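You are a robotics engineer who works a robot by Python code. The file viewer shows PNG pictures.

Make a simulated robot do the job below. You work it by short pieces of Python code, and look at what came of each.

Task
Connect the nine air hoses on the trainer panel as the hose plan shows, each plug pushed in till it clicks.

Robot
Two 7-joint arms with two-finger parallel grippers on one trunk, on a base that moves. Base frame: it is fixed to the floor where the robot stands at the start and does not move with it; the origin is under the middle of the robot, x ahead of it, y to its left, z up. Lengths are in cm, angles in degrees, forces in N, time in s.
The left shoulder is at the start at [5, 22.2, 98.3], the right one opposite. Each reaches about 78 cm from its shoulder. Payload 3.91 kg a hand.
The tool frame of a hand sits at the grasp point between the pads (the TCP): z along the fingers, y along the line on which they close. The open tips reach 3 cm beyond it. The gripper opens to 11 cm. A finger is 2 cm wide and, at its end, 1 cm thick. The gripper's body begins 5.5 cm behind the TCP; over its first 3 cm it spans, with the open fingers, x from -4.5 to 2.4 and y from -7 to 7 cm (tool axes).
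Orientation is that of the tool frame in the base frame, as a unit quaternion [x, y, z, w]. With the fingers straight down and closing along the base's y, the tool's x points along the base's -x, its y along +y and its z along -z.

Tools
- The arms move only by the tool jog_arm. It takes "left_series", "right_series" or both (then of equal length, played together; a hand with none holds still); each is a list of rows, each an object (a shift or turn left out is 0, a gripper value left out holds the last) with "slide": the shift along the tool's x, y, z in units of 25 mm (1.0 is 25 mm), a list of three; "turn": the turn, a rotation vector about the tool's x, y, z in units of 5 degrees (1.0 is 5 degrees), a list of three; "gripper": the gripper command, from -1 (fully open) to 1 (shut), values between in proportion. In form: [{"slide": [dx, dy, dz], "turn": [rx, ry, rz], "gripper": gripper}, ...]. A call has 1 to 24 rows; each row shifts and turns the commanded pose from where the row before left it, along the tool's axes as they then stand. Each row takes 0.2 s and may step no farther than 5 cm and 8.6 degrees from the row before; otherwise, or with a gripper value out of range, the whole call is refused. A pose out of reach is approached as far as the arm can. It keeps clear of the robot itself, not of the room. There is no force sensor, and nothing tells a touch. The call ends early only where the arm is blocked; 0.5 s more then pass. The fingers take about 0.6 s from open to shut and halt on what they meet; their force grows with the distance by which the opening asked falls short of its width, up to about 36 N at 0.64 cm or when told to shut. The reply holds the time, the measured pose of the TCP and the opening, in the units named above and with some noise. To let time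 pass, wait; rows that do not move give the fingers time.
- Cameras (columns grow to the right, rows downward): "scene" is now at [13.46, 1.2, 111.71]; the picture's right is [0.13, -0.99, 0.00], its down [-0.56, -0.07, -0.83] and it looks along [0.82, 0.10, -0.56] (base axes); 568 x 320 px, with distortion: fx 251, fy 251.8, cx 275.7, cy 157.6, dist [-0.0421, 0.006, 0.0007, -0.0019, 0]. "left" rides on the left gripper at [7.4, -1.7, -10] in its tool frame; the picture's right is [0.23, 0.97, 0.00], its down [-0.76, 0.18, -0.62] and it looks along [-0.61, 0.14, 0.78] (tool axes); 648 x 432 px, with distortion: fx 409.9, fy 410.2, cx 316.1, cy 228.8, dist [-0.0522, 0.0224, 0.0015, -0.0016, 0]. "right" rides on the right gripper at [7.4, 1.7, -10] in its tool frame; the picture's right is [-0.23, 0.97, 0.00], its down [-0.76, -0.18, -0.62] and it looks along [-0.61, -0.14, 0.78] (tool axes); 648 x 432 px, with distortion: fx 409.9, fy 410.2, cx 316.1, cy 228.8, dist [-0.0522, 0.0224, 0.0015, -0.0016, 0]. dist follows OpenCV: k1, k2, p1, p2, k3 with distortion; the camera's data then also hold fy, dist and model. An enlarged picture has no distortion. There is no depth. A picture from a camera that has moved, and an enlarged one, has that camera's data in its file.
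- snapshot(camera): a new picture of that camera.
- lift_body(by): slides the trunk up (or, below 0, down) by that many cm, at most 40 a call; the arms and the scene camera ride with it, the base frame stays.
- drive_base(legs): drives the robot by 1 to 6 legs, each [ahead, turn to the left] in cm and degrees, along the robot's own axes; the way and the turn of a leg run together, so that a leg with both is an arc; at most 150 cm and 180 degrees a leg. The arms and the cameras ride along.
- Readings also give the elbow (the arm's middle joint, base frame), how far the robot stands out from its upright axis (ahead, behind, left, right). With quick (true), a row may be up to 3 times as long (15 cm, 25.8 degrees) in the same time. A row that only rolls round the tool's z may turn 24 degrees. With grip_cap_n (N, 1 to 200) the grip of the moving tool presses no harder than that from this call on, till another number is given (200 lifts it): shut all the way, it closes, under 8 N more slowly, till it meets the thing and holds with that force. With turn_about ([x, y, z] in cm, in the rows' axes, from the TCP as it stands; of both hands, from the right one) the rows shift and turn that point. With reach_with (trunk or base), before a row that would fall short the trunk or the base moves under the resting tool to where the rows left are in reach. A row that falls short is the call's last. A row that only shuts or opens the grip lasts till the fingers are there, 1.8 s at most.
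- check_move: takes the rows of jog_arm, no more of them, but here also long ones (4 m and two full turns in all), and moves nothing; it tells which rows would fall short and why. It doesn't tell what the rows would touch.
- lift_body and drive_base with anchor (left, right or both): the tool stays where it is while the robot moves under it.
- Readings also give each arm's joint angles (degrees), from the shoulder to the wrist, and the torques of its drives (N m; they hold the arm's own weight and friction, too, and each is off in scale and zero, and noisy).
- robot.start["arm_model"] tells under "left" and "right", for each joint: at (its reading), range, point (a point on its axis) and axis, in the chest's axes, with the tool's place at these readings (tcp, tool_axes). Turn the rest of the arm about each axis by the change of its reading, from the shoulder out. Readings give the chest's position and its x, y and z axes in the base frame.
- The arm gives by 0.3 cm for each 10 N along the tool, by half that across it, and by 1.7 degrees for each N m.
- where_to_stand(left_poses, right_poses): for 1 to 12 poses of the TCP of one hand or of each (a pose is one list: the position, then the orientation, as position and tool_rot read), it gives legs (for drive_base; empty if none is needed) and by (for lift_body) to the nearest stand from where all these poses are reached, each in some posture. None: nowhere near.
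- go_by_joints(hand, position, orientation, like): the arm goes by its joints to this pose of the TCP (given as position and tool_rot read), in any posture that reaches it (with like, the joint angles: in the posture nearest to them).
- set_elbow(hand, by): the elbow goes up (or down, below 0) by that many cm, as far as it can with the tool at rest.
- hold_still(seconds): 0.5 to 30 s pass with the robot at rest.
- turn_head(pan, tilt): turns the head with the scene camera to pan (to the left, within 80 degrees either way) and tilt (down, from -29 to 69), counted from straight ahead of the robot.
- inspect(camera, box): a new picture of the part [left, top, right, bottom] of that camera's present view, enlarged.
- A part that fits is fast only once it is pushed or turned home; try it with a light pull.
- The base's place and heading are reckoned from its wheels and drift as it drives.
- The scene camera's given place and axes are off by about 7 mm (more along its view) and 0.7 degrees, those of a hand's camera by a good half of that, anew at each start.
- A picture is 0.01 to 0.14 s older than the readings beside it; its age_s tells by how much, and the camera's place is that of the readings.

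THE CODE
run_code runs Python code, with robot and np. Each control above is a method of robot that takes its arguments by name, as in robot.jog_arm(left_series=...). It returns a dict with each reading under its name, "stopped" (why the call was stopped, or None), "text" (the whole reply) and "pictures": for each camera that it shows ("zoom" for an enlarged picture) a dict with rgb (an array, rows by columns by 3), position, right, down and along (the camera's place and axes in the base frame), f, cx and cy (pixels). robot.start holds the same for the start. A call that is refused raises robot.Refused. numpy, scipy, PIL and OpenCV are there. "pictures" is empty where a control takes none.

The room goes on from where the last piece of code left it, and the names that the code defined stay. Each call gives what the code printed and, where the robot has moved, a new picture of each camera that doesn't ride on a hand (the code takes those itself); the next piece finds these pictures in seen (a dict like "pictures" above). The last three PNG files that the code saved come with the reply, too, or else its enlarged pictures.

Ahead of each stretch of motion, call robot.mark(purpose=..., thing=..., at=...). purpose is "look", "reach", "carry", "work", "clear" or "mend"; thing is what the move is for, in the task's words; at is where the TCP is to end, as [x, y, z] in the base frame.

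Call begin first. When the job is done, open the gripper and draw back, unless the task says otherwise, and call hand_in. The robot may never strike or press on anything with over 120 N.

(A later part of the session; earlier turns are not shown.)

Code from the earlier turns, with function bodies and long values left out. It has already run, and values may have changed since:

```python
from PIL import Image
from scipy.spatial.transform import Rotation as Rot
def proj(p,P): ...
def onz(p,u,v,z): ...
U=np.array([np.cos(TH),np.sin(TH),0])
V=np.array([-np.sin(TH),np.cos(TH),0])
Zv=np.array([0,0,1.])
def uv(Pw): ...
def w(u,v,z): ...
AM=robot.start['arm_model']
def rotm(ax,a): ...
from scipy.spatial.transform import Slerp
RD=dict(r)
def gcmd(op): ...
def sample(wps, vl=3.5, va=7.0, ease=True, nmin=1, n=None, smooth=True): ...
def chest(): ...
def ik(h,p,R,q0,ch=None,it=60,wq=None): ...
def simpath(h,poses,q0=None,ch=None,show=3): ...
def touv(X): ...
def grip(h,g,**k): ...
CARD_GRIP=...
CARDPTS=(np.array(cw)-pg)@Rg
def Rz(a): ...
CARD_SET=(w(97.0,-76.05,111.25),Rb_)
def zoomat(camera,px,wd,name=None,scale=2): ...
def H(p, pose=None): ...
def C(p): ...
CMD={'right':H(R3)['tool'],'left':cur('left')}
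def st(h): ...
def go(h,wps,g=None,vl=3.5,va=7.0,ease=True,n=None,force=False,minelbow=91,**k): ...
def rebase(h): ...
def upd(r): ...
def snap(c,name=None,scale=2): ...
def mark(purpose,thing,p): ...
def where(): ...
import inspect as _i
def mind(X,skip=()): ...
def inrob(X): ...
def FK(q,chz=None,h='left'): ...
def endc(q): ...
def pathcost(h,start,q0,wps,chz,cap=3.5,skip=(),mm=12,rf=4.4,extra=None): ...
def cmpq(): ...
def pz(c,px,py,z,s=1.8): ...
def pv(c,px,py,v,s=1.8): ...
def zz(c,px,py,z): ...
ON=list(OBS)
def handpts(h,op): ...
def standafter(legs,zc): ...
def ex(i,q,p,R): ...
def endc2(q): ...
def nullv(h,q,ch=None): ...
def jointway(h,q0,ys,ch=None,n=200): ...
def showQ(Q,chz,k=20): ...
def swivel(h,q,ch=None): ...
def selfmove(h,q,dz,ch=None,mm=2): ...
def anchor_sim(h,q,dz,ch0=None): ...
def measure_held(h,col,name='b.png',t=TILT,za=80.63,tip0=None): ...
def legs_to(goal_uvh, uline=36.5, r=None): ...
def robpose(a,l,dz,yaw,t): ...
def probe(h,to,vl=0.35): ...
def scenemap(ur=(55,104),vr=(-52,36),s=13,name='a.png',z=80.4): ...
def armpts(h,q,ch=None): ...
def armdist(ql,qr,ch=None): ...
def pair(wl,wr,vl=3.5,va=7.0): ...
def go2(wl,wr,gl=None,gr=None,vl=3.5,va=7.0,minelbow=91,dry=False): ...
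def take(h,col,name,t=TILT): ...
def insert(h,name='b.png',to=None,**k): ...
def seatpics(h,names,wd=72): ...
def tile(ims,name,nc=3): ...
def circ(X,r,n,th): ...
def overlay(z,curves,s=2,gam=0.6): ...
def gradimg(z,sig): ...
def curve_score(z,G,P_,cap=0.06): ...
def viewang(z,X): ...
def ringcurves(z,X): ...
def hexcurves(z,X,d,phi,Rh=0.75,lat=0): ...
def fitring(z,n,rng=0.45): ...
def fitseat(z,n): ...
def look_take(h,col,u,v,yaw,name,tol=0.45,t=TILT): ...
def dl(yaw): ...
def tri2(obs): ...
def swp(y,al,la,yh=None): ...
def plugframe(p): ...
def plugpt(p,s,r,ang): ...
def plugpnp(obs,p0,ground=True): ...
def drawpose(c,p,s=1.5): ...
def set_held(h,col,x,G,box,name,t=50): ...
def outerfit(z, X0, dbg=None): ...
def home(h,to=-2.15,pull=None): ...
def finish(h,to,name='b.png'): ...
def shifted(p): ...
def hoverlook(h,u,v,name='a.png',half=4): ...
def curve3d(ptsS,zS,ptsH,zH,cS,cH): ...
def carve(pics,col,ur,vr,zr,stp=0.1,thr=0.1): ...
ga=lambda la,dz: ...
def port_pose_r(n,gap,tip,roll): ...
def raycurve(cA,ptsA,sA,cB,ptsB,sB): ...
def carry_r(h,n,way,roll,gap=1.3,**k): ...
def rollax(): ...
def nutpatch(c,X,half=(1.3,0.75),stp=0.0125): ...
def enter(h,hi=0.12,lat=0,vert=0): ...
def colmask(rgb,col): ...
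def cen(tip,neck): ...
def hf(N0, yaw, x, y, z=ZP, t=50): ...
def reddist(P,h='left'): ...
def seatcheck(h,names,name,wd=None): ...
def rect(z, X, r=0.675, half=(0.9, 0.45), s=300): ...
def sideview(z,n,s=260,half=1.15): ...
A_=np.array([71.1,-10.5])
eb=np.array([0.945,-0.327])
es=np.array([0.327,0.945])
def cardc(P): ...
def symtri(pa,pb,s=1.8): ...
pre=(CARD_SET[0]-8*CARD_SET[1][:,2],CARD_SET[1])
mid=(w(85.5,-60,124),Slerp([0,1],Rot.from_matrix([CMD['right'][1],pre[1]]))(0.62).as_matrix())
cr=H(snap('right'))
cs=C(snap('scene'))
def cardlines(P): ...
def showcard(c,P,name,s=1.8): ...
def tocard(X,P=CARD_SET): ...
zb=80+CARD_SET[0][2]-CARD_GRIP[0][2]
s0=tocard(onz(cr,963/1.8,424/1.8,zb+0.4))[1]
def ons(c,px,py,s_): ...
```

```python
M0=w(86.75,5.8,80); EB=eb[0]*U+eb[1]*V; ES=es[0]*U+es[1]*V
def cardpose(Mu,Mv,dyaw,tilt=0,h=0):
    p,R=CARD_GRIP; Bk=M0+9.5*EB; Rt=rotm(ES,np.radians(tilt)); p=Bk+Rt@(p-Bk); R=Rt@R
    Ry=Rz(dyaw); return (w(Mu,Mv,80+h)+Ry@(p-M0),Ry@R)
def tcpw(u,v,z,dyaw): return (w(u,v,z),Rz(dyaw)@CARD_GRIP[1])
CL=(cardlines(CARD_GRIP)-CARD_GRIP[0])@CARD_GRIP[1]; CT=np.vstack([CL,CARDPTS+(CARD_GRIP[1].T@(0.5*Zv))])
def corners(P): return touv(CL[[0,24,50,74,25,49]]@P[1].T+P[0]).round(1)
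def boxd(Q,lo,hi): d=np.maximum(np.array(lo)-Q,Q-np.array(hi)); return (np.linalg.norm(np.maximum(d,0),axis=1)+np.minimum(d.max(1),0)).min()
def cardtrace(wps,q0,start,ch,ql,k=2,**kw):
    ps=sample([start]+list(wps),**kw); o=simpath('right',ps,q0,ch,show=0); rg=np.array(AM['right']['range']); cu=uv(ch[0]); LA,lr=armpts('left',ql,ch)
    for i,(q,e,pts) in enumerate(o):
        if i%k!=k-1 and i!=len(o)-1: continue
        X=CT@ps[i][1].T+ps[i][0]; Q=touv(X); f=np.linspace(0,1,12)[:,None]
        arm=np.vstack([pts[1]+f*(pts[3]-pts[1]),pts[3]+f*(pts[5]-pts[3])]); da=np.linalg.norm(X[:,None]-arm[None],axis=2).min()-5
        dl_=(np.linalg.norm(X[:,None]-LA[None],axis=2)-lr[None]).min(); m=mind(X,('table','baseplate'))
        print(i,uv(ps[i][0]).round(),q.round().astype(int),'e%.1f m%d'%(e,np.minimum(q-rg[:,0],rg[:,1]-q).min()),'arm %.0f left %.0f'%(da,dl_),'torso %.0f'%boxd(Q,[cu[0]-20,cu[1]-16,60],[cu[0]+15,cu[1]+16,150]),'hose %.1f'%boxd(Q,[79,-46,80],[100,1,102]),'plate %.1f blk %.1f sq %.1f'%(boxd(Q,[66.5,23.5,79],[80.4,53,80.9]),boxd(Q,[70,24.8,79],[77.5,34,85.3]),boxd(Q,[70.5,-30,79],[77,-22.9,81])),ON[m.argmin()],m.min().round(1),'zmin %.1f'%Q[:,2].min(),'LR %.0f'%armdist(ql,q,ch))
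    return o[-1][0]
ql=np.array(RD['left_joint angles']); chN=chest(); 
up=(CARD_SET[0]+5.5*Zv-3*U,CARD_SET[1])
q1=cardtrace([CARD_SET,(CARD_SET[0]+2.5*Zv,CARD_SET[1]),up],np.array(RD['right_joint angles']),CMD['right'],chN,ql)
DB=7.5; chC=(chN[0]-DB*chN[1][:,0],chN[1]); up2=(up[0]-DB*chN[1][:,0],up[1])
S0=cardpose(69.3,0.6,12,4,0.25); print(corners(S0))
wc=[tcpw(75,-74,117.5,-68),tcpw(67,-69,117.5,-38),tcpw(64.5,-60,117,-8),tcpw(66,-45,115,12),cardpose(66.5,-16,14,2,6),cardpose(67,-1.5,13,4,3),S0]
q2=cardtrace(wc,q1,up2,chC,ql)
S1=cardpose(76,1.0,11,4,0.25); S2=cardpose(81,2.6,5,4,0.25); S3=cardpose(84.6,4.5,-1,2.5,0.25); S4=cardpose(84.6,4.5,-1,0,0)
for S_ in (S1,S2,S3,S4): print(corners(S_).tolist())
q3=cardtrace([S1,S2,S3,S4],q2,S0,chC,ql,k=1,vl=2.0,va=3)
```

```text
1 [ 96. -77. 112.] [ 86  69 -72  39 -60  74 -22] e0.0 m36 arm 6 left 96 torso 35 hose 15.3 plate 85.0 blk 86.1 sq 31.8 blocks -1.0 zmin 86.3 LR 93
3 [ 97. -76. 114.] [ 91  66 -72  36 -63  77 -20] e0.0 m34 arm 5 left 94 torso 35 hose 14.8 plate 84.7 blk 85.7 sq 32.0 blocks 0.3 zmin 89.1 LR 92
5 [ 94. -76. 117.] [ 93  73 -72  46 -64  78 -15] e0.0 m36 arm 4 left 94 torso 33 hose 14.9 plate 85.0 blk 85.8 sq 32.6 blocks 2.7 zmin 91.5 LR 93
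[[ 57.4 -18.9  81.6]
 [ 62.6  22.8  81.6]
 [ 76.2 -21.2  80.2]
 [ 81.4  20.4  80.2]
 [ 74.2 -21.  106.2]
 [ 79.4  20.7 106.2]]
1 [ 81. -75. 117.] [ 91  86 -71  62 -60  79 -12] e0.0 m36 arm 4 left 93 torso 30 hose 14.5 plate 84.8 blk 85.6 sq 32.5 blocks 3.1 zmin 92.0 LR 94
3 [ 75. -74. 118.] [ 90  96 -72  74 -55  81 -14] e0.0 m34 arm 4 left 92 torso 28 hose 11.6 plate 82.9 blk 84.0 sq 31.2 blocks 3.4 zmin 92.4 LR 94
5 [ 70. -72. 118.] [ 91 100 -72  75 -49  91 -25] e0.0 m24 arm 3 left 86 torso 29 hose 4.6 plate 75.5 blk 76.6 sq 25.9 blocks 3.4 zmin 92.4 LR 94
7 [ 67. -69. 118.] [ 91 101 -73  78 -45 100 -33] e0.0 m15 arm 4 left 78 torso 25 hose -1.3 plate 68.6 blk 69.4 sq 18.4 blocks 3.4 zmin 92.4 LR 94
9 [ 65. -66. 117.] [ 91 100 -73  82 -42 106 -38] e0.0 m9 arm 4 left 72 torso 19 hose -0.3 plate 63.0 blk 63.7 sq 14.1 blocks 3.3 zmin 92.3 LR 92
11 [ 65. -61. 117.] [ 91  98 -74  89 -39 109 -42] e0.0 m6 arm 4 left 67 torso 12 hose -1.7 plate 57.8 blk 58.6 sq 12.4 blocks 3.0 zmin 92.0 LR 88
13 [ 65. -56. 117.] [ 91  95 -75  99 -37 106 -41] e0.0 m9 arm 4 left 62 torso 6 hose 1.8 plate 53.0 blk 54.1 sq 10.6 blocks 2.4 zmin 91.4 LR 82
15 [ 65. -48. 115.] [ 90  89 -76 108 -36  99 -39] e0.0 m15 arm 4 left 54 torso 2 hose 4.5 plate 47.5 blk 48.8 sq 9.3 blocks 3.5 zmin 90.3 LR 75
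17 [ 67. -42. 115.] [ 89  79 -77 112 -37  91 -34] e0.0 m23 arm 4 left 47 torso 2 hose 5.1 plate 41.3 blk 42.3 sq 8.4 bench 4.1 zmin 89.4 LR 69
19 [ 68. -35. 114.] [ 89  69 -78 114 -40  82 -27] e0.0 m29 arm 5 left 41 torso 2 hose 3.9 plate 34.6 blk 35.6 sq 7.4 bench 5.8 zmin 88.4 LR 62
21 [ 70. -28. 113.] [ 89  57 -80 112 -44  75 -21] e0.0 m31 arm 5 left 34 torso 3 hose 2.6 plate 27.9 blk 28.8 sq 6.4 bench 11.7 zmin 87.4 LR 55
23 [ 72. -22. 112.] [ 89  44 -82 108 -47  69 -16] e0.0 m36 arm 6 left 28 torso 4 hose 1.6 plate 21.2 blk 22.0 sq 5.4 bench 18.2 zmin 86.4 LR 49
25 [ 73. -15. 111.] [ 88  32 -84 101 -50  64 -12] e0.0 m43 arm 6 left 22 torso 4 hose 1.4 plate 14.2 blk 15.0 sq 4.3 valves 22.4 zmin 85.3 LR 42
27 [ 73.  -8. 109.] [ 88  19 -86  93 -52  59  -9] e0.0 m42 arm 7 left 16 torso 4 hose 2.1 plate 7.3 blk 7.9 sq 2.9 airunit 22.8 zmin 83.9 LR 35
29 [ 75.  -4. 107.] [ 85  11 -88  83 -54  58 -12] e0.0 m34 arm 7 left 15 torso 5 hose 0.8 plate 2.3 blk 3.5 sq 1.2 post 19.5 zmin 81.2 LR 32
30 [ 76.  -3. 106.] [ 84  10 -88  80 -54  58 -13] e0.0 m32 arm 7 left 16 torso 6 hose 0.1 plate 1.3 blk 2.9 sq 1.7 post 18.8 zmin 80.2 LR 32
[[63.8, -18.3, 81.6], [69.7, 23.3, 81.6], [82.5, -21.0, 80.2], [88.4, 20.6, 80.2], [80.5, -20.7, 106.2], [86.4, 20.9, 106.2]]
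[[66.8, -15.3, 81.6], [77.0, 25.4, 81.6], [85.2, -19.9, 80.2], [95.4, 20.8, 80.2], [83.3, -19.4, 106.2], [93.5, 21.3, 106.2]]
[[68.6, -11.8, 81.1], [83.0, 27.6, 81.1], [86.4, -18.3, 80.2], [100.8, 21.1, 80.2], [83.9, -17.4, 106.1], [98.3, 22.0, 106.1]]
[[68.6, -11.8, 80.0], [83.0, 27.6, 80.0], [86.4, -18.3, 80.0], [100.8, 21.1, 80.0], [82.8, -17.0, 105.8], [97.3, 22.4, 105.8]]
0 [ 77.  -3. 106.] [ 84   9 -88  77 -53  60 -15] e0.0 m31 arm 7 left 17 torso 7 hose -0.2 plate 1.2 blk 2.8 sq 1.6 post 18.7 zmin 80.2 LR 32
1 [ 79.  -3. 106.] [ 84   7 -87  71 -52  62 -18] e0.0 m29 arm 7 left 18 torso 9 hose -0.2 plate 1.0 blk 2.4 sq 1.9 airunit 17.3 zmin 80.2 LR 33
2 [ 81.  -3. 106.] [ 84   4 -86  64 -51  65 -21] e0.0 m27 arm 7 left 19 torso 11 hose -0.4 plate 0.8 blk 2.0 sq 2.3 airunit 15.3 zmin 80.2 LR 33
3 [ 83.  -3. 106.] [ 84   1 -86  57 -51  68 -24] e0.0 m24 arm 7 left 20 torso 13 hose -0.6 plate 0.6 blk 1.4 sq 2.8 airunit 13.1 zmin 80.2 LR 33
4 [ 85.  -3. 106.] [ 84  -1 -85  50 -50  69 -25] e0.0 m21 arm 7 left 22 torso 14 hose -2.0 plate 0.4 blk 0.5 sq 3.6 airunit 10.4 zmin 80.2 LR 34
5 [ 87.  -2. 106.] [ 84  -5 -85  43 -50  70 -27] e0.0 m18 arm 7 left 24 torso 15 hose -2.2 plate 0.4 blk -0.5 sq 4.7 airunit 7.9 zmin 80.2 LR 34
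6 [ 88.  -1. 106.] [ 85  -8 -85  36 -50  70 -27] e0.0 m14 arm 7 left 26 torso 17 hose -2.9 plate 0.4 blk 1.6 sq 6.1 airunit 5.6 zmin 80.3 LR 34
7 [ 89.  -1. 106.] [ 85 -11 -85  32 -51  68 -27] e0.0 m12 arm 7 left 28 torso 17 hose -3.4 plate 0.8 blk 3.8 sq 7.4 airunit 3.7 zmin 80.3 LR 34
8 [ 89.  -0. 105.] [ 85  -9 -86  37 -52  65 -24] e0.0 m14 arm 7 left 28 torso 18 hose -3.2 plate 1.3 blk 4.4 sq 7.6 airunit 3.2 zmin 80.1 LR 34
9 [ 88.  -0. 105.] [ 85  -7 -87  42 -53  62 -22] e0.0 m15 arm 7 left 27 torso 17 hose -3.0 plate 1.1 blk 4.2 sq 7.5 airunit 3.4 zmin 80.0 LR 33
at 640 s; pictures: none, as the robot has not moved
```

```python
S0=cardpose(69.0,0.4,12,3,0.25)
wc=[tcpw(76,-77,118,-66),tcpw(68,-77,119,-40),tcpw(65,-70,119,-12),tcpw(65.5,-58,118,6),tcpw(67,-42,115,14),cardpose(66.5,-16,14,2,6),cardpose(67,-1.5,13,3,3),S0]
q2=cardtrace(wc,q1,up2,chC,ql)
S1=cardpose(75,0.3,8,3,0.25); S2=cardpose(79.5,0.2,1,3,0.25); S3=cardpose(81.9,0.7,-3,2.6,0.25); S4=cardpose(83.9,4.3,-3,0.3,0.2); S5=cardpose(83.9,4.3,-3,0,0)
for S_ in (S1,S2,S3,S5): print(corners(S_).tolist())
print(np.linalg.norm((corners(S5)-corners(CARD_GRIP)),axis=1))
q3=cardtrace([S1,S2,S3,S4,S5],q2,S0,chC,ql,k=1,vl=2.0,va=3)
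```

```text
1 [ 81. -77. 117.] [ 92  82 -71  55 -60  83 -17] e0.0 m32 arm 4 left 95 torso 32 hose 15.6 plate 86.3 blk 87.2 sq 34.0 blocks 3.3 zmin 92.2 LR 94
3 [ 75. -77. 118.] [ 93  89 -70  58 -57  91 -23] e0.0 m24 arm 3 left 95 torso 33 hose 13.3 plate 85.1 blk 86.3 sq 33.9 blocks 4.0 zmin 93.0 LR 94
5 [ 70. -77. 119.] [ 95  88 -68  51 -56 107 -35] e0.0 m8 arm 3 left 89 torso 34 hose 8.8 plate 79.6 blk 80.6 sq 29.7 blocks 4.7 zmin 93.7 LR 94
7 [ 67. -77. 119.] [ 158   85 -140   45  -48  115  -49] e0.4 m0 arm 4 left 84 torso 30 hose 4.8 plate 75.4 blk 76.1 sq 24.5 blocks 4.9 zmin 93.9 LR 94
9 [ 66. -73. 119.] [ 165   86 -147   53  -46  115  -53] e3.2 m0 arm 4 left 79 torso 23 hose 5.3 plate 70.3 blk 70.9 sq 20.2 blocks 4.9 zmin 93.9 LR 94
11 [ 65. -69. 119.] [ 166   88 -147   65  -44  115  -53] e4.3 m0 arm 4 left 74 torso 15 hose 2.6 plate 65.4 blk 66.2 sq 18.0 blocks 4.8 zmin 93.8 LR 94
13 [ 65. -62. 118.] [ 166   90 -147   82  -40  115  -48] e2.1 m0 arm 4 left 67 torso 8 hose 2.1 plate 59.5 blk 60.6 sq 14.4 blocks 4.3 zmin 93.3 LR 88
15 [ 66. -55. 118.] [ 162   87 -147   95  -35  110  -46] e0.0 m0 arm 4 left 60 torso 4 hose 4.2 plate 53.9 blk 55.1 sq 11.4 blocks 3.4 zmin 92.4 LR 82
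17 [ 66. -48. 116.] [ 156   82 -147  105  -31   97  -46] e0.0 m0 arm 5 left 54 torso 2 hose 5.1 plate 47.8 blk 48.8 sq 10.1 blocks 4.2 zmin 91.1 LR 75
19 [ 67. -41. 115.] [ 149   70 -146  111  -25   84  -49] e0.0 m1 arm 7 left 47 torso 2 hose 5.4 plate 41.4 blk 42.3 sq 8.7 bench 4.4 zmin 89.7 LR 68
21 [ 69. -35. 114.] [ 141   59 -142  113  -19   71  -49] e0.0 m5 arm 8 left 41 torso 3 hose 4.1 plate 34.7 blk 35.5 sq 7.6 bench 6.0 zmin 88.6 LR 62
23 [ 70. -28. 113.] [ 133   47 -136  112  -13   61  -49] e0.0 m10 arm 8 left 34 torso 3 hose 2.8 plate 27.9 blk 28.8 sq 6.5 bench 11.8 zmin 87.5 LR 55
25 [ 72. -22. 112.] [ 127   35 -131  107   -9   54  -48] e0.0 m15 arm 8 left 28 torso 4 hose 1.7 plate 21.3 blk 22.1 sq 5.4 bench 18.2 zmin 86.4 LR 49
27 [ 73. -15. 111.] [ 122   24 -127  101   -6   48  -46] e0.0 m20 arm 8 left 22 torso 4 hose 1.4 plate 14.3 blk 15.1 sq 4.3 valves 22.3 zmin 85.3 LR 42
29 [ 73.  -8. 109.] [ 117   12 -123   95   -3   44  -43] e0.0 m23 arm 8 left 16 torso 4 hose 2.2 plate 7.4 blk 8.0 sq 3.0 airunit 22.8 zmin 84.0 LR 35
31 [ 74.  -4. 107.] [ 112    4 -123   86   -3   42  -43] e0.0 m23 arm 8 left 15 torso 5 hose 1.1 plate 2.3 blk 3.8 sq 1.0 post 19.7 zmin 81.3 LR 32
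32 [ 75.  -3. 106.] [ 110    3 -123   83   -3   43  -43] e0.0 m23 arm 8 left 16 torso 6 hose 0.3 plate 1.5 blk 3.2 sq 1.5 post 19.1 zmin 80.2 LR 32
[[61.7, -18.3, 81.2], [69.8, 22.9, 81.2], [80.4, -22.0, 80.2], [88.4, 19.2, 80.2], [78.0, -21.5, 106.2], [86.0, 19.7, 106.2]]
[[64.1, -16.7, 81.2], [77.1, 23.3, 81.2], [82.1, -22.6, 80.2], [95.1, 17.4, 80.2], [79.8, -21.8, 106.2], [92.8, 18.1, 106.2]]
[[65.3, -15.0, 81.1], [81.1, 23.9, 81.1], [82.9, -22.2, 80.2], [98.7, 16.7, 80.2], [80.5, -21.2, 106.1], [96.3, 17.7, 106.1]]
[[67.3, -11.4, 80.0], [83.1, 27.5, 80.0], [84.9, -18.6, 80.0], [100.7, 20.3, 80.0], [81.4, -17.2, 105.8], [97.2, 21.8, 105.8]]
[3.75 2.13 4.4  3.12 4.24 2.83]
0 [ 76.  -3. 106.] [ 110    3 -124   80   -3   44  -43] e0.0 m23 arm 8 left 17 torso 7 hose -0.2 plate 1.2 blk 3.0 sq 1.4 post 18.9 zmin 80.2 LR 33
1 [ 78.  -4. 106.] [ 108    2 -124   76   -3   47  -43] e0.0 m23 arm 8 left 18 torso 8 hose -0.3 plate 0.7 blk 2.5 sq 1.5 airunit 16.9 zmin 80.2 LR 33
2 [ 80.  -4. 106.] [ 107    1 -124   71   -3   49  -43] e0.0 m22 arm 8 left 20 torso 10 hose -0.4 plate 0.7 blk 2.0 sq 1.5 airunit 14.4 zmin 80.2 LR 34
3 [ 82.  -4. 106.] [ 106    1 -125   68   -3   49  -43] e0.0 m22 arm 8 left 22 torso 11 hose -0.5 plate 0.6 blk 1.8 sq 1.6 airunit 11.7 zmin 80.2 LR 34
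4 [ 84.  -4. 106.] [ 106    1 -125   65   -2   49  -42] e0.0 m21 arm 8 left 24 torso 12 hose -1.6 plate 0.5 blk 1.6 sq 1.8 airunit 8.9 zmin 80.2 LR 35
5 [ 85.  -5. 106.] [ 105    1 -126   63   -2   49  -40] e0.0 m21 arm 8 left 26 torso 13 hose -2.3 plate 0.3 blk 1.7 sq 2.1 airunit 6.2 zmin 80.3 LR 36
6 [ 87.  -4. 106.] [ 105   -1 -126   60   -2   48  -39] e0.0 m20 arm 8 left 28 torso 14 hose -2.8 plate 0.8 blk 3.8 sq 2.9 airunit 4.0 zmin 80.2 LR 36
7 [ 87.  -2. 106.] [ 104   -5 -126   54   -2   49  -38] e0.0 m17 arm 8 left 28 torso 15 hose -2.8 plate 1.0 blk 4.0 sq 5.2 airunit 3.7 zmin 80.3 LR 34
8 [ 88.  -1. 105.] [ 103   -8 -127   50   -2   50  -37] e0.0 m14 arm 8 left 27 torso 16 hose -2.6 plate 1.0 blk 4.1 sq 6.8 airunit 3.6 zmin 80.2 LR 33
9 [ 88.  -0. 105.] [ 103   -9 -127   50   -2   49  -37] e0.0 m14 arm 8 left 28 torso 16 hose -2.9 plate 1.1 blk 4.2 sq 7.0 airunit 3.5 zmin 80.0 LR 33
at 640 s; pictures: none, as the robot has not moved
```

```python
rg=np.array(AM['right']['range']); cu=uv(chC[0])
q=q1.copy()
for dy in (-60,-45,-30,-15,0,10):
    res=[]
    for u_ in np.arange(54,76,2.):
        for v_ in np.arange(-78,-40,3.):
            P_=tcpw(u_,v_,118,dy); Q=touv(CT@P_[1].T+P_[0]); dh=boxd(Q,[79,-46,80],[100,1,106]); dt=boxd(Q,[cu[0]-20,cu[1]-16,60],[cu[0]+15,cu[1]+16,150])
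            if dh<4 or dt<4: continue
            qq,e=ik('right',*P_,np.array([91,98,-73,80,-45,100,-30.]),chC); m=np.minimum(qq-rg[:,0],rg[:,1]-qq).min()
            if e<0.1: res.append((round(m,1),u_,v_,round(dh,1),round(dt,1),qq.round().tolist()))
    res.sort(reverse=True); print(dy); [print('  ',*r) for r in res[:3]]
```

```text
-60
   34.4 74.0 -69.0 4.1 25.4 [91.0, 98.0, -72.0, 83.0, -52.0, 81.0, -13.0]
   34.0 72.0 -69.0 4.1 25.0 [91.0, 102.0, -72.0, 86.0, -51.0, 81.0, -13.0]
   33.4 70.0 -69.0 4.1 24.6 [91.0, 106.0, -72.0, 89.0, -50.0, 82.0, -14.0]
-45
   19.7 56.0 -63.0 4.0 14.7 [95.0, 127.0, -72.0, 107.0, -39.0, 95.0, -24.0]
   16.7 56.0 -66.0 5.3 17.4 [94.0, 125.0, -73.0, 100.0, -40.0, 98.0, -28.0]
   16.4 54.0 -63.0 5.8 13.9 [95.0, 131.0, -72.0, 108.0, -38.0, 97.0, -25.0]
-30
   12.5 54.0 -60.0 4.2 7.8 [95.0, 126.0, -73.0, 110.0, -35.0, 103.0, -31.0]
   10.5 56.0 -63.0 4.4 11.4 [94.0, 120.0, -73.0, 101.0, -37.0, 104.0, -33.0]
   8.7 54.0 -63.0 5.9 10.1 [94.0, 124.0, -73.0, 103.0, -36.0, 106.0, -34.0]
-15
   5.5 56.0 -60.0 5.8 4.6 [94.0, 115.0, -73.0, 104.0, -35.0, 110.0, -38.0]
   2.0 62.0 -69.0 4.5 14.6 [42.0, 105.0, -39.0, 72.0, -32.0, 113.0, -60.0]
   2.0 60.0 -72.0 8.1 15.1 [20.0, 114.0, -38.0, 65.0, -21.0, 113.0, -77.0]
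0
   3.8 62.0 -66.0 5.0 7.5 [11.0, 116.0, -27.0, 76.0, -21.0, 111.0, -80.0]
   2.7 54.0 -66.0 13.0 5.7 [34.0, 124.0, -51.0, 88.0, -24.0, 112.0, -84.0]
   2.6 60.0 -66.0 7.0 6.4 [22.0, 115.0, -34.0, 80.0, -24.0, 112.0, -78.0]
10
   3.3 58.0 -63.0 12.8 4.2 [21.0, 120.0, -35.0, 89.0, -23.0, 112.0, -85.0]
   2.5 56.0 -66.0 14.8 7.2 [13.0, 127.0, -41.0, 84.0, -20.0, 112.0, -99.0]
   1.8 60.0 -66.0 10.8 7.2 [3.0, 124.0, -30.0, 78.0, -19.0, 113.0, -96.0]
at 640 s; pictures: none, as the robot has not moved
```

```python
def hosed(Q): return min(boxd(Q,[79,-41.5,80],[100,1,104]),boxd(Q,[87,-46,80],[100,1,108]))
for dy in (-60,-45,-30,-15,0,10):
    res=[]
    for u_ in np.arange(56,76,2.):
        for v_ in np.arange(-74,-40,2.):
            P_=tcpw(u_,v_,116.5,dy); Q=touv(CT@P_[1].T+P_[0]); dh=hosed(Q); dt=boxd(Q,[cu[0]-20,cu[1]-16,60],[cu[0]+15,cu[1]+16,150])
            if dh<3 or dt<3: continue
            qq,e=ik('right',*P_,np.array([91,98,-73,80,-45,100,-30.]),chC); m=np.minimum(qq-rg[:,0],rg[:,1]-qq).min()
            if e<0.1: res.append((round(m,1),u_,v_,round(dh,1),round(dt,1),qq.round().tolist()))
    res.sort(reverse=True); print(dy); [print('  ',*r) for r in res[:4]]
```

```text
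-60
   38.2 74.0 -68.0 3.1 24.4 [90.0, 100.0, -74.0, 87.0, -51.0, 77.0, -13.0]
   37.8 72.0 -68.0 3.1 24.0 [90.0, 104.0, -74.0, 90.0, -50.0, 77.0, -14.0]
   37.2 70.0 -68.0 3.1 23.6 [90.0, 107.0, -75.0, 92.0, -49.0, 78.0, -14.0]
   36.2 68.0 -68.0 3.1 23.2 [90.0, 111.0, -75.0, 95.0, -48.0, 79.0, -15.0]
-45
   22.7 58.0 -64.0 4.6 16.5 [93.0, 124.0, -75.0, 105.0, -40.0, 92.0, -27.0]
   22.3 60.0 -66.0 3.7 19.2 [92.0, 119.0, -75.0, 98.0, -41.0, 93.0, -28.0]
   21.2 58.0 -62.0 3.7 14.7 [94.0, 126.0, -75.0, 110.0, -40.0, 90.0, -24.0]
   21.1 62.0 -68.0 3.3 21.9 [92.0, 114.0, -75.0, 91.0, -42.0, 94.0, -30.0]
-30
   18.8 56.0 -58.0 4.1 7.7 [94.0, 125.0, -75.0, 114.0, -36.0, 96.0, -30.0]
   18.1 58.0 -60.0 3.9 10.5 [93.0, 120.0, -76.0, 108.0, -37.0, 97.0, -32.0]
   17.0 60.0 -62.0 3.7 13.3 [92.0, 115.0, -76.0, 101.0, -38.0, 98.0, -33.0]
   16.3 56.0 -60.0 5.4 9.1 [94.0, 124.0, -75.0, 110.0, -37.0, 99.0, -33.0]
-15
   14.5 58.0 -56.0 3.8 4.1 [93.0, 114.0, -76.0, 112.0, -35.0, 101.0, -35.0]
   11.6 58.0 -58.0 3.8 5.2 [93.0, 114.0, -76.0, 107.0, -36.0, 103.0, -38.0]
   10.2 56.0 -58.0 5.8 3.5 [93.0, 117.0, -76.0, 109.0, -35.0, 105.0, -39.0]
   8.8 58.0 -60.0 4.0 6.3 [92.0, 113.0, -76.0, 103.0, -36.0, 106.0, -40.0]
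0
   7.3 62.0 -56.0 5.0 3.2 [91.0, 100.0, -75.0, 102.0, -36.0, 108.0, -43.0]
   4.2 62.0 -58.0 5.0 3.8 [91.0, 99.0, -75.0, 97.0, -37.0, 111.0, -45.0]
   3.8 60.0 -62.0 7.0 3.3 [53.0, 107.0, -49.0, 91.0, -32.0, 111.0, -61.0]
   3.4 56.0 -68.0 12.1 7.7 [23.0, 121.0, -47.0, 80.0, -23.0, 112.0, -89.0]
10
   7.6 66.0 -56.0 4.8 3.7 [-3.0, 101.0, 8.0, 92.0, -31.0, 107.0, -58.0]
   7.3 66.0 -52.0 4.8 3.0 [91.0, 87.0, -75.0, 99.0, -37.0, 108.0, -43.0]
   6.9 66.0 -58.0 4.8 4.0 [-3.0, 105.0, 2.0, 87.0, -29.0, 108.0, -65.0]
   4.2 66.0 -54.0 4.8 3.3 [91.0, 87.0, -75.0, 96.0, -37.0, 111.0, -46.0]
at 640 s; pictures: none, as the robot has not moved
```

```python
src=_i.getsource(cardtrace).replace("boxd(Q,[79,-46,80],[100,1,102])","hosed(Q)"); exec(src)
DB=9; chC=(chN[0]-DB*chN[1][:,0],chN[1]); up2=(up[0]-DB*chN[1][:,0],up[1])
wc=[tcpw(72,-72,117,-65),tcpw(62,-66,117,-46),tcpw(59,-60,116.7,-29),tcpw(59.3,-55,116.5,-14),tcpw(62.5,-49,116,1),tcpw(66.5,-39,114.5,12),cardpose(66.3,-16,14,2,6),cardpose(67,-1.5,13,3,3),S0]
q2=cardtrace(wc,q1,up2,chC,ql)
q3=cardtrace([S1,S2,S3,S4,S5],q2,S0,chC,ql,k=2,vl=2.0,va=3)
```

```text
1 [ 80. -75. 117.] [ 90  85 -71  62 -59  78 -13] e0.0 m36 arm 4 left 93 torso 30 hose 13.6 plate 84.1 blk 85.0 sq 31.9 blocks 2.8 zmin 91.7 LR 94
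3 [ 73. -72. 117.] [ 89  97 -72  78 -54  78 -13] e0.0 m36 arm 4 left 91 torso 27 hose 9.7 plate 81.1 blk 82.1 sq 29.4 blocks 2.9 zmin 91.8 LR 94
5 [ 67. -69. 117.] [ 90 107 -73  87 -47  84 -20] e0.0 m30 arm 4 left 84 torso 25 hose 3.2 plate 73.7 blk 74.7 sq 23.5 blocks 2.9 zmin 91.9 LR 93
7 [ 62. -66. 117.] [ 92 114 -74  96 -42  91 -26] e0.0 m23 arm 3 left 76 torso 20 hose 2.2 plate 66.1 blk 66.8 sq 16.0 blocks 2.9 zmin 91.9 LR 92
9 [ 59. -61. 117.] [ 93 115 -75 104 -38  96 -30] e0.0 m19 arm 4 left 68 torso 13 hose 3.4 plate 58.3 blk 59.0 sq 11.5 blocks 5.4 zmin 91.6 LR 87
11 [ 59. -56. 117.] [ 93 110 -76 109 -36  98 -33] e0.0 m17 arm 4 left 63 torso 7 hose 2.2 plate 52.7 blk 53.8 sq 11.0 bench 6.1 zmin 91.4 LR 83
13 [ 62. -51. 116.] [ 92  99 -76 111 -35  97 -35] e0.0 m17 arm 4 left 57 torso 3 hose 4.3 plate 48.4 blk 49.7 sq 10.0 blocks 3.9 zmin 91.0 LR 78
15 [ 64. -45. 115.] [ 91  86 -77 113 -36  92 -33] e0.0 m22 arm 4 left 51 torso 2 hose 4.8 plate 43.8 blk 45.1 sq 9.3 bench 5.0 zmin 90.3 LR 72
17 [ 67. -38. 114.] [ 90  74 -78 112 -39  87 -30] e0.0 m28 arm 5 left 44 torso 3 hose 5.0 plate 38.0 blk 39.0 sq 8.2 bench 4.2 zmin 89.2 LR 65
19 [ 69. -32. 113.] [ 90  62 -80 111 -42  79 -24] e0.0 m32 arm 5 left 38 torso 4 hose 3.5 plate 31.4 blk 32.3 sq 7.2 bench 8.6 zmin 88.2 LR 59
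21 [ 71. -25. 112.] [ 90  50 -82 107 -45  72 -20] e0.0 m36 arm 6 left 31 torso 5 hose 2.2 plate 24.7 blk 25.6 sq 6.0 bench 14.8 zmin 87.0 LR 52
23 [ 72. -19. 111.] [ 89  37 -84 101 -47  68 -17] e0.0 m42 arm 6 left 25 torso 6 hose 1.5 plate 18.1 blk 18.9 sq 4.8 bench 21.3 zmin 85.8 LR 46
25 [ 73. -11. 110.] [ 89  25 -86  95 -50  62 -13] e0.0 m47 arm 7 left 19 torso 6 hose 1.8 plate 10.8 blk 11.5 sq 3.7 airunit 22.6 zmin 84.7 LR 39
27 [ 73.  -5. 108.] [ 88  14 -88  86 -52  58 -11] e0.0 m36 arm 7 left 15 torso 6 hose 2.1 plate 4.5 blk 5.3 sq 2.0 post 21.2 zmin 83.0 LR 33
29 [ 75.  -3. 106.] [ 85   9 -89  79 -53  58 -15] e0.0 m32 arm 7 left 17 torso 7 hose 0.3 plate 1.5 blk 3.2 sq 1.5 post 19.1 zmin 80.2 LR 33
1 [ 78.  -4. 106.] [ 85   7 -88  71 -52  61 -18] e0.0 m30 arm 7 left 19 torso 10 hose -0.3 plate 0.7 blk 2.5 sq 1.5 airunit 16.9 zmin 80.2 LR 33
3 [ 82.  -4. 106.] [ 85   5 -87  62 -51  63 -20] e0.0 m28 arm 7 left 23 torso 13 hose -1.2 plate 0.6 blk 1.8 sq 1.6 airunit 11.7 zmin 80.2 LR 35
5 [ 85.  -5. 106.] [ 85   4 -87  56 -52  62 -19] e0.0 m27 arm 7 left 28 torso 15 hose -2.8 plate 0.3 blk 1.7 sq 2.1 airunit 6.2 zmin 80.3 LR 36
7 [ 87.  -2. 106.] [ 86  -2 -88  47 -52  61 -20] e0.0 m20 arm 7 left 29 torso 17 hose -3.5 plate 1.0 blk 4.0 sq 5.2 airunit 3.7 zmin 80.3 LR 35
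9 [ 88.  -0. 105.] [ 86  -6 -88  42 -53  61 -21] e0.0 m16 arm 7 left 29 torso 18 hose -3.6 plate 1.1 blk 4.2 sq 7.0 airunit 3.5 zmin 80.0 LR 34
at 640 s; pictures: none, as the robot has not moved
```

```python
go('right',[CARD_SET],vl=2.5); st('right'); tqa=np.array(RD['right_joint torques'])
c1=H(snap('right')); showcard(c1,CARD_SET,'a.png',1.5)
grip('right',1); st('right')
CG0=H(snap('right')); showcard(CG0,CG0['tool'],'b.png',1.5)
```

```text
right cmd [ 97.   -76.05 111.25] dev [-0.09 -0.16  0.16] [0.01 0.09 0.12] op 3.55 q [ 86.  67. -71.  36. -61.  74. -22.] tq [12.35, 1.52, 2.97, 1.3, 1.12, -0.59, 0.05] t 641.2
right cmd [ 97.   -76.05 111.25] dev [-0.09 -0.16  0.14] [0.01 0.09 0.12] op 0.29 q [ 86.  67. -71.  37. -61.  74. -22.] tq [13.07, 1.27, 2.92, 1.43, 1.07, -0.51, 0.09] t 641.8
at 642 s; pictures: scene, a.png, b.png
```

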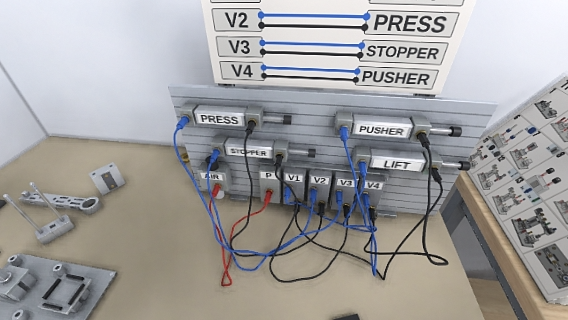

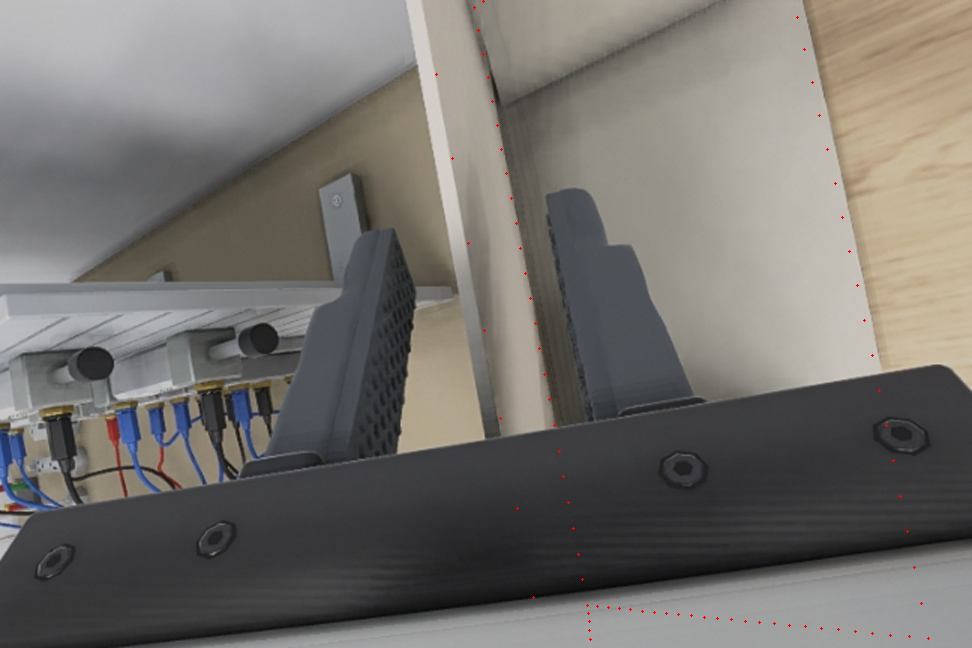

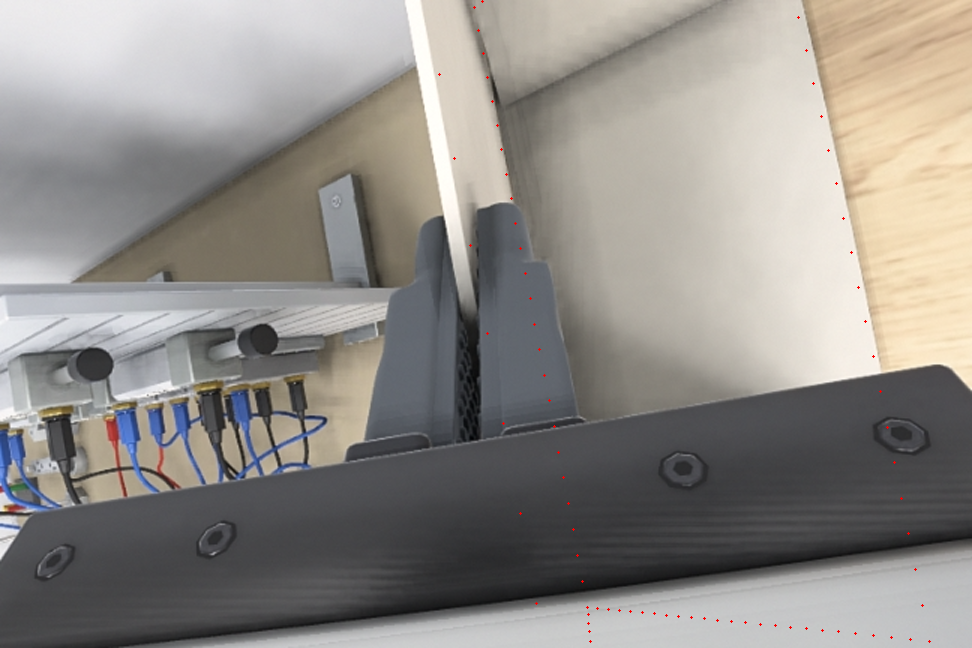

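```python
mark('carry','TRANSFER ARM card back to its place',S5[0])
go('right',[(CARD_SET[0]+2.5*Zv,CARD_SET[1]),up],vl=1.8); st('right')
CG1=H(snap('right')); showcard(CG1,CG1['tool'],'a.png',1.5); cs=C(snap('scene')); showcard(cs,CG1['tool'],'b.png',2)
```

```text
right cmd [ 94.   -76.05 116.75] dev [-0.1   0.01  0.05] [-0.2  -0.01  0.08] op 0.3 q [ 93.  73. -70.  46. -65.  79. -14.] tq [13.36, -0.24, 4.35, 1.02, 1.71, -0.86, 0.03] t 643.3
at 643 s; pictures: scene, a.png, b.png
```

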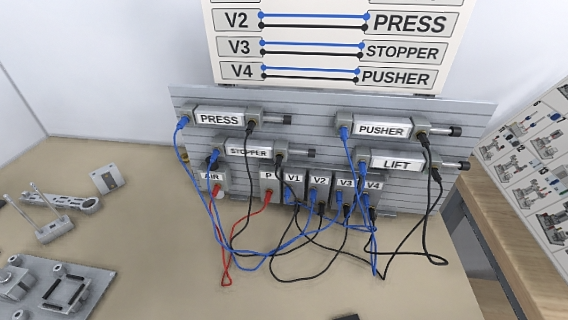

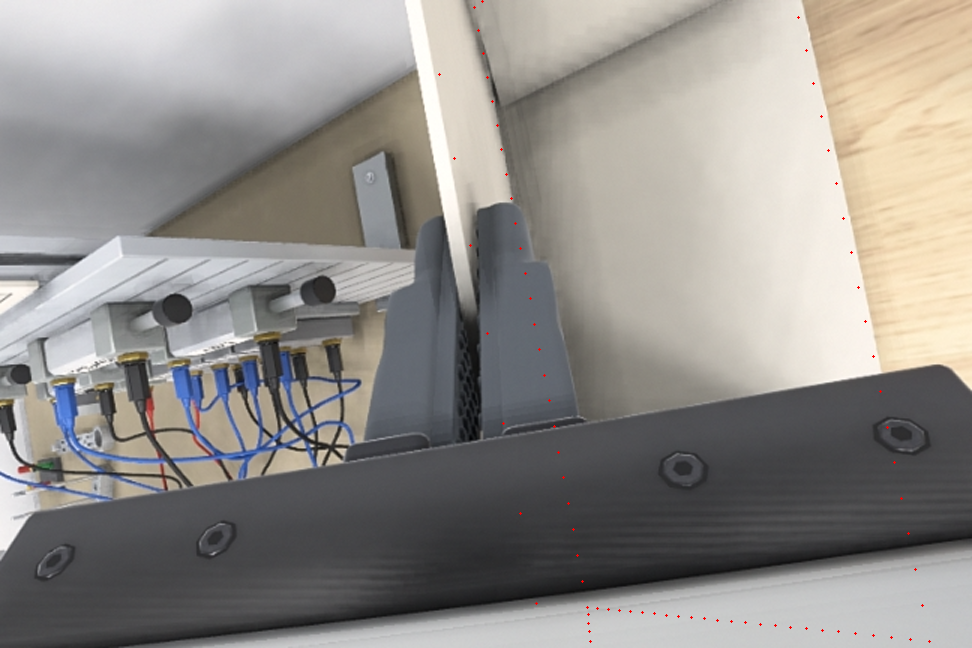

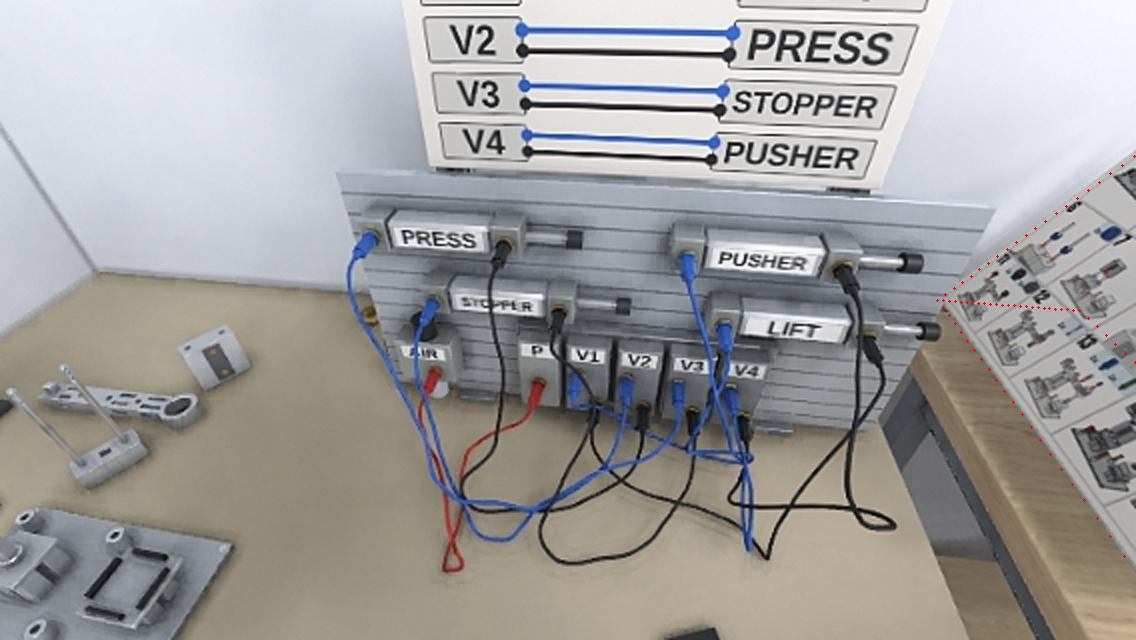

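```python
r=upd(robot.drive_base(legs=[[-9,0]])); print(r['stopped']); where()
rebase('left'); rebase('right'); st('right')
cs=C(snap('scene')); cl=H(snap('left'))
KP=np.array([w(*p) for p in [(80.3,23.5,80.8),(66.7,24.2,80.85),(75.2,25.5,85.2),(71.8,25.6,85),(76.1,-22.9,80.4),(77.9,-27.9,80.3),(80.1,-1,81.1),(80.06,-38.7,97.2)]])
Image.fromarray(overlay(cs,[(KP,(255,0,255))],s=2,gam=1)).save('a.png'); Image.fromarray(overlay(cl,[(KP,(255,0,255))],s=1.8,gam=1)).save('b.png')
print((np.array([proj(cs,X) for X in KP])*2).round()); print((np.array([proj(cl,X) for X in KP])*1.8).round())
```

```text
None
base [ 34.84 -16.92] heading -1.1 chest z 120.7 [54.1, 29.3, 66.7, 70.9]
right cmd [ 84.96 -75.92 116.85] dev [ 0.   -0.04  0.01] [0.05 0.07 0.14] op 0.3 q [ 93.  73. -70.  46. -65.  79. -14.] tq [13.2, 0.19, 4.21, 1.66, 1.64, -1.0, 0.14] t 644.7
[[276. 475.]
 [201. 586.]
 [221. 489.]
 [202. 518.]
 [659. 548.]
 [704. 537.]
 [469. 494.]
 [855. 429.]]
[[ 472.  292.]
 [ 592.  447.]
 [ 503.  348.]
 [ 536.  391.]
 [ 914.   25.]
 [ 933.  -15.]
 [ 717.  112.]
 [1161. -286.]]
at 645 s; pictures: scene, a.png, b.png
```

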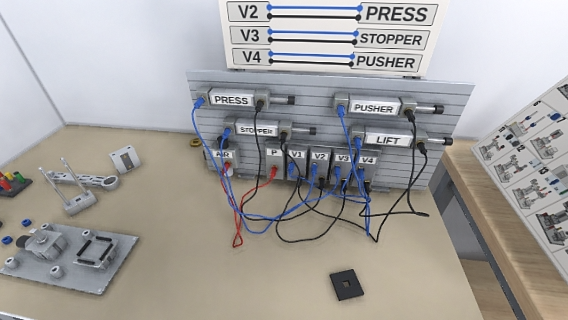

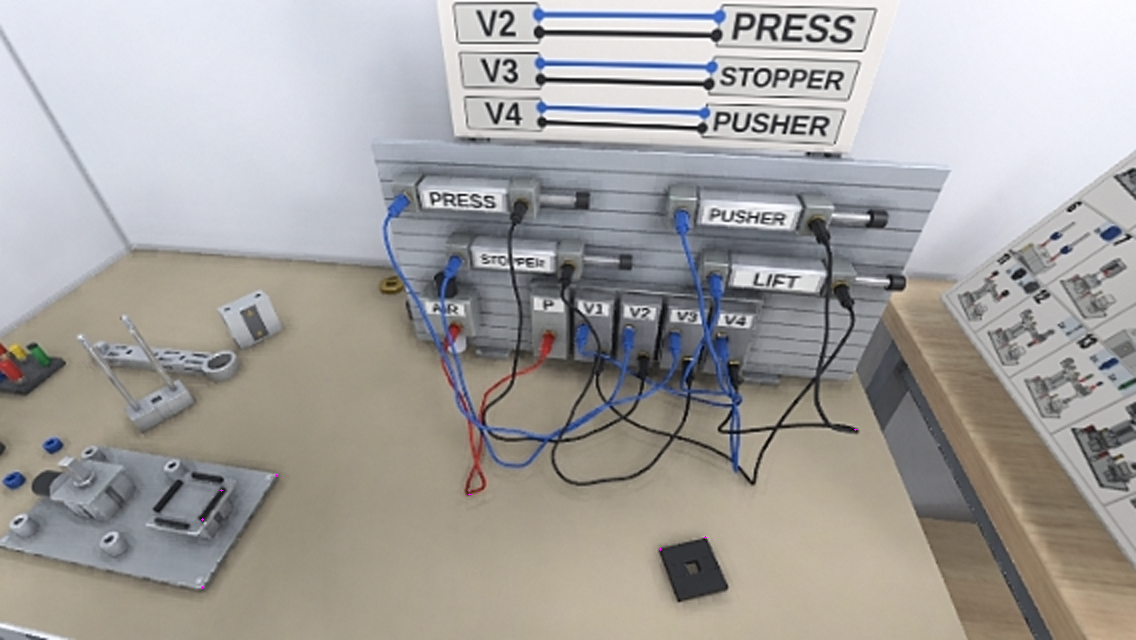

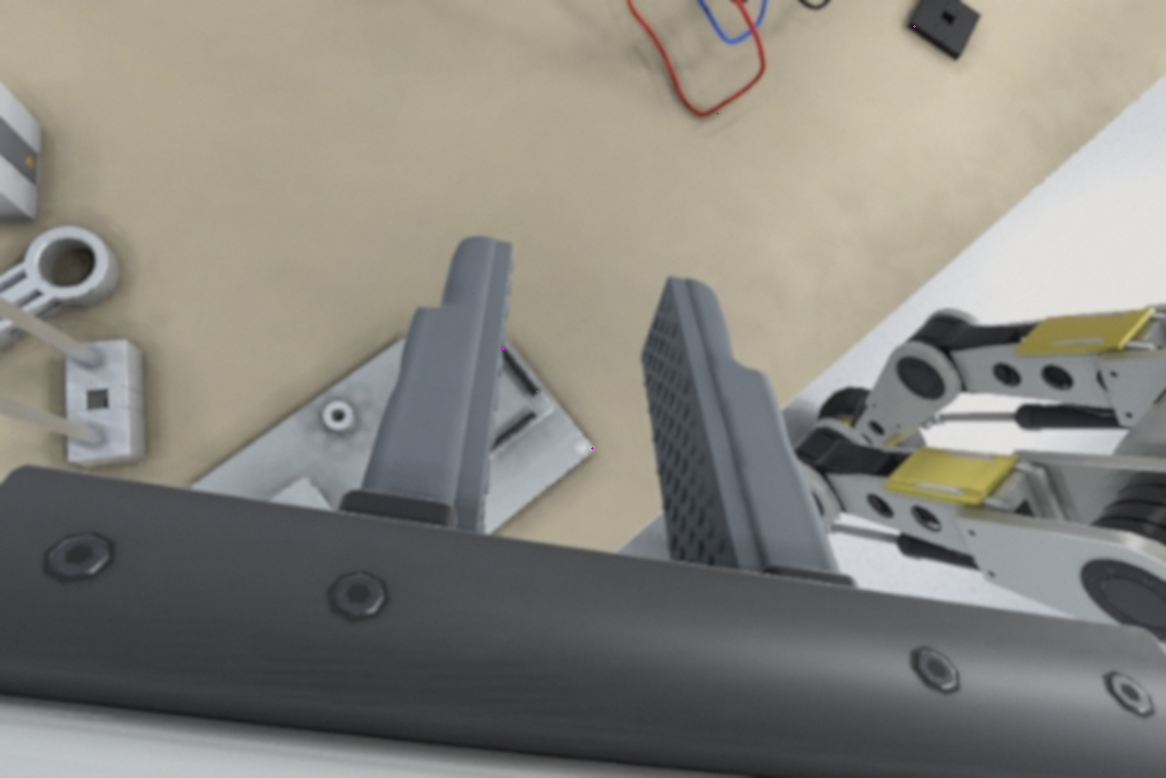

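```python
go('right',wc[:-1],vl=3.5,va=6); st('right')
cs=C(snap('scene')); cl=H(snap('left')); cr=H(snap('right')); T_now=cr['tool']
showcard(cs,T_now,'a.png',2); showcard(cl,T_now,'b.png',1.8); showcard(cr,T_now,'c.png',1.5); print(corners(T_now))
```

```text
right cmd [ 73.12  -5.11 108.33] dev [0.16 0.13 0.28] [ 0.06 -0.07 -0.11] op 0.3 q [ 88.  14. -88.  86. -52.  59. -11.] tq [17.92, 0.6, 5.96, -0.04, 1.56, -1.01, 0.1] t 652.3
[[ 55.6 -21.1  84.2]
 [ 60.   20.7  84.2]
 [ 74.5 -23.1  83.3]
 [ 78.9  18.7  83.2]
 [ 72.  -22.8 109.2]
 [ 76.4  19.  109.2]]
at 652 s; pictures: scene, a.png, b.png, c.png
```

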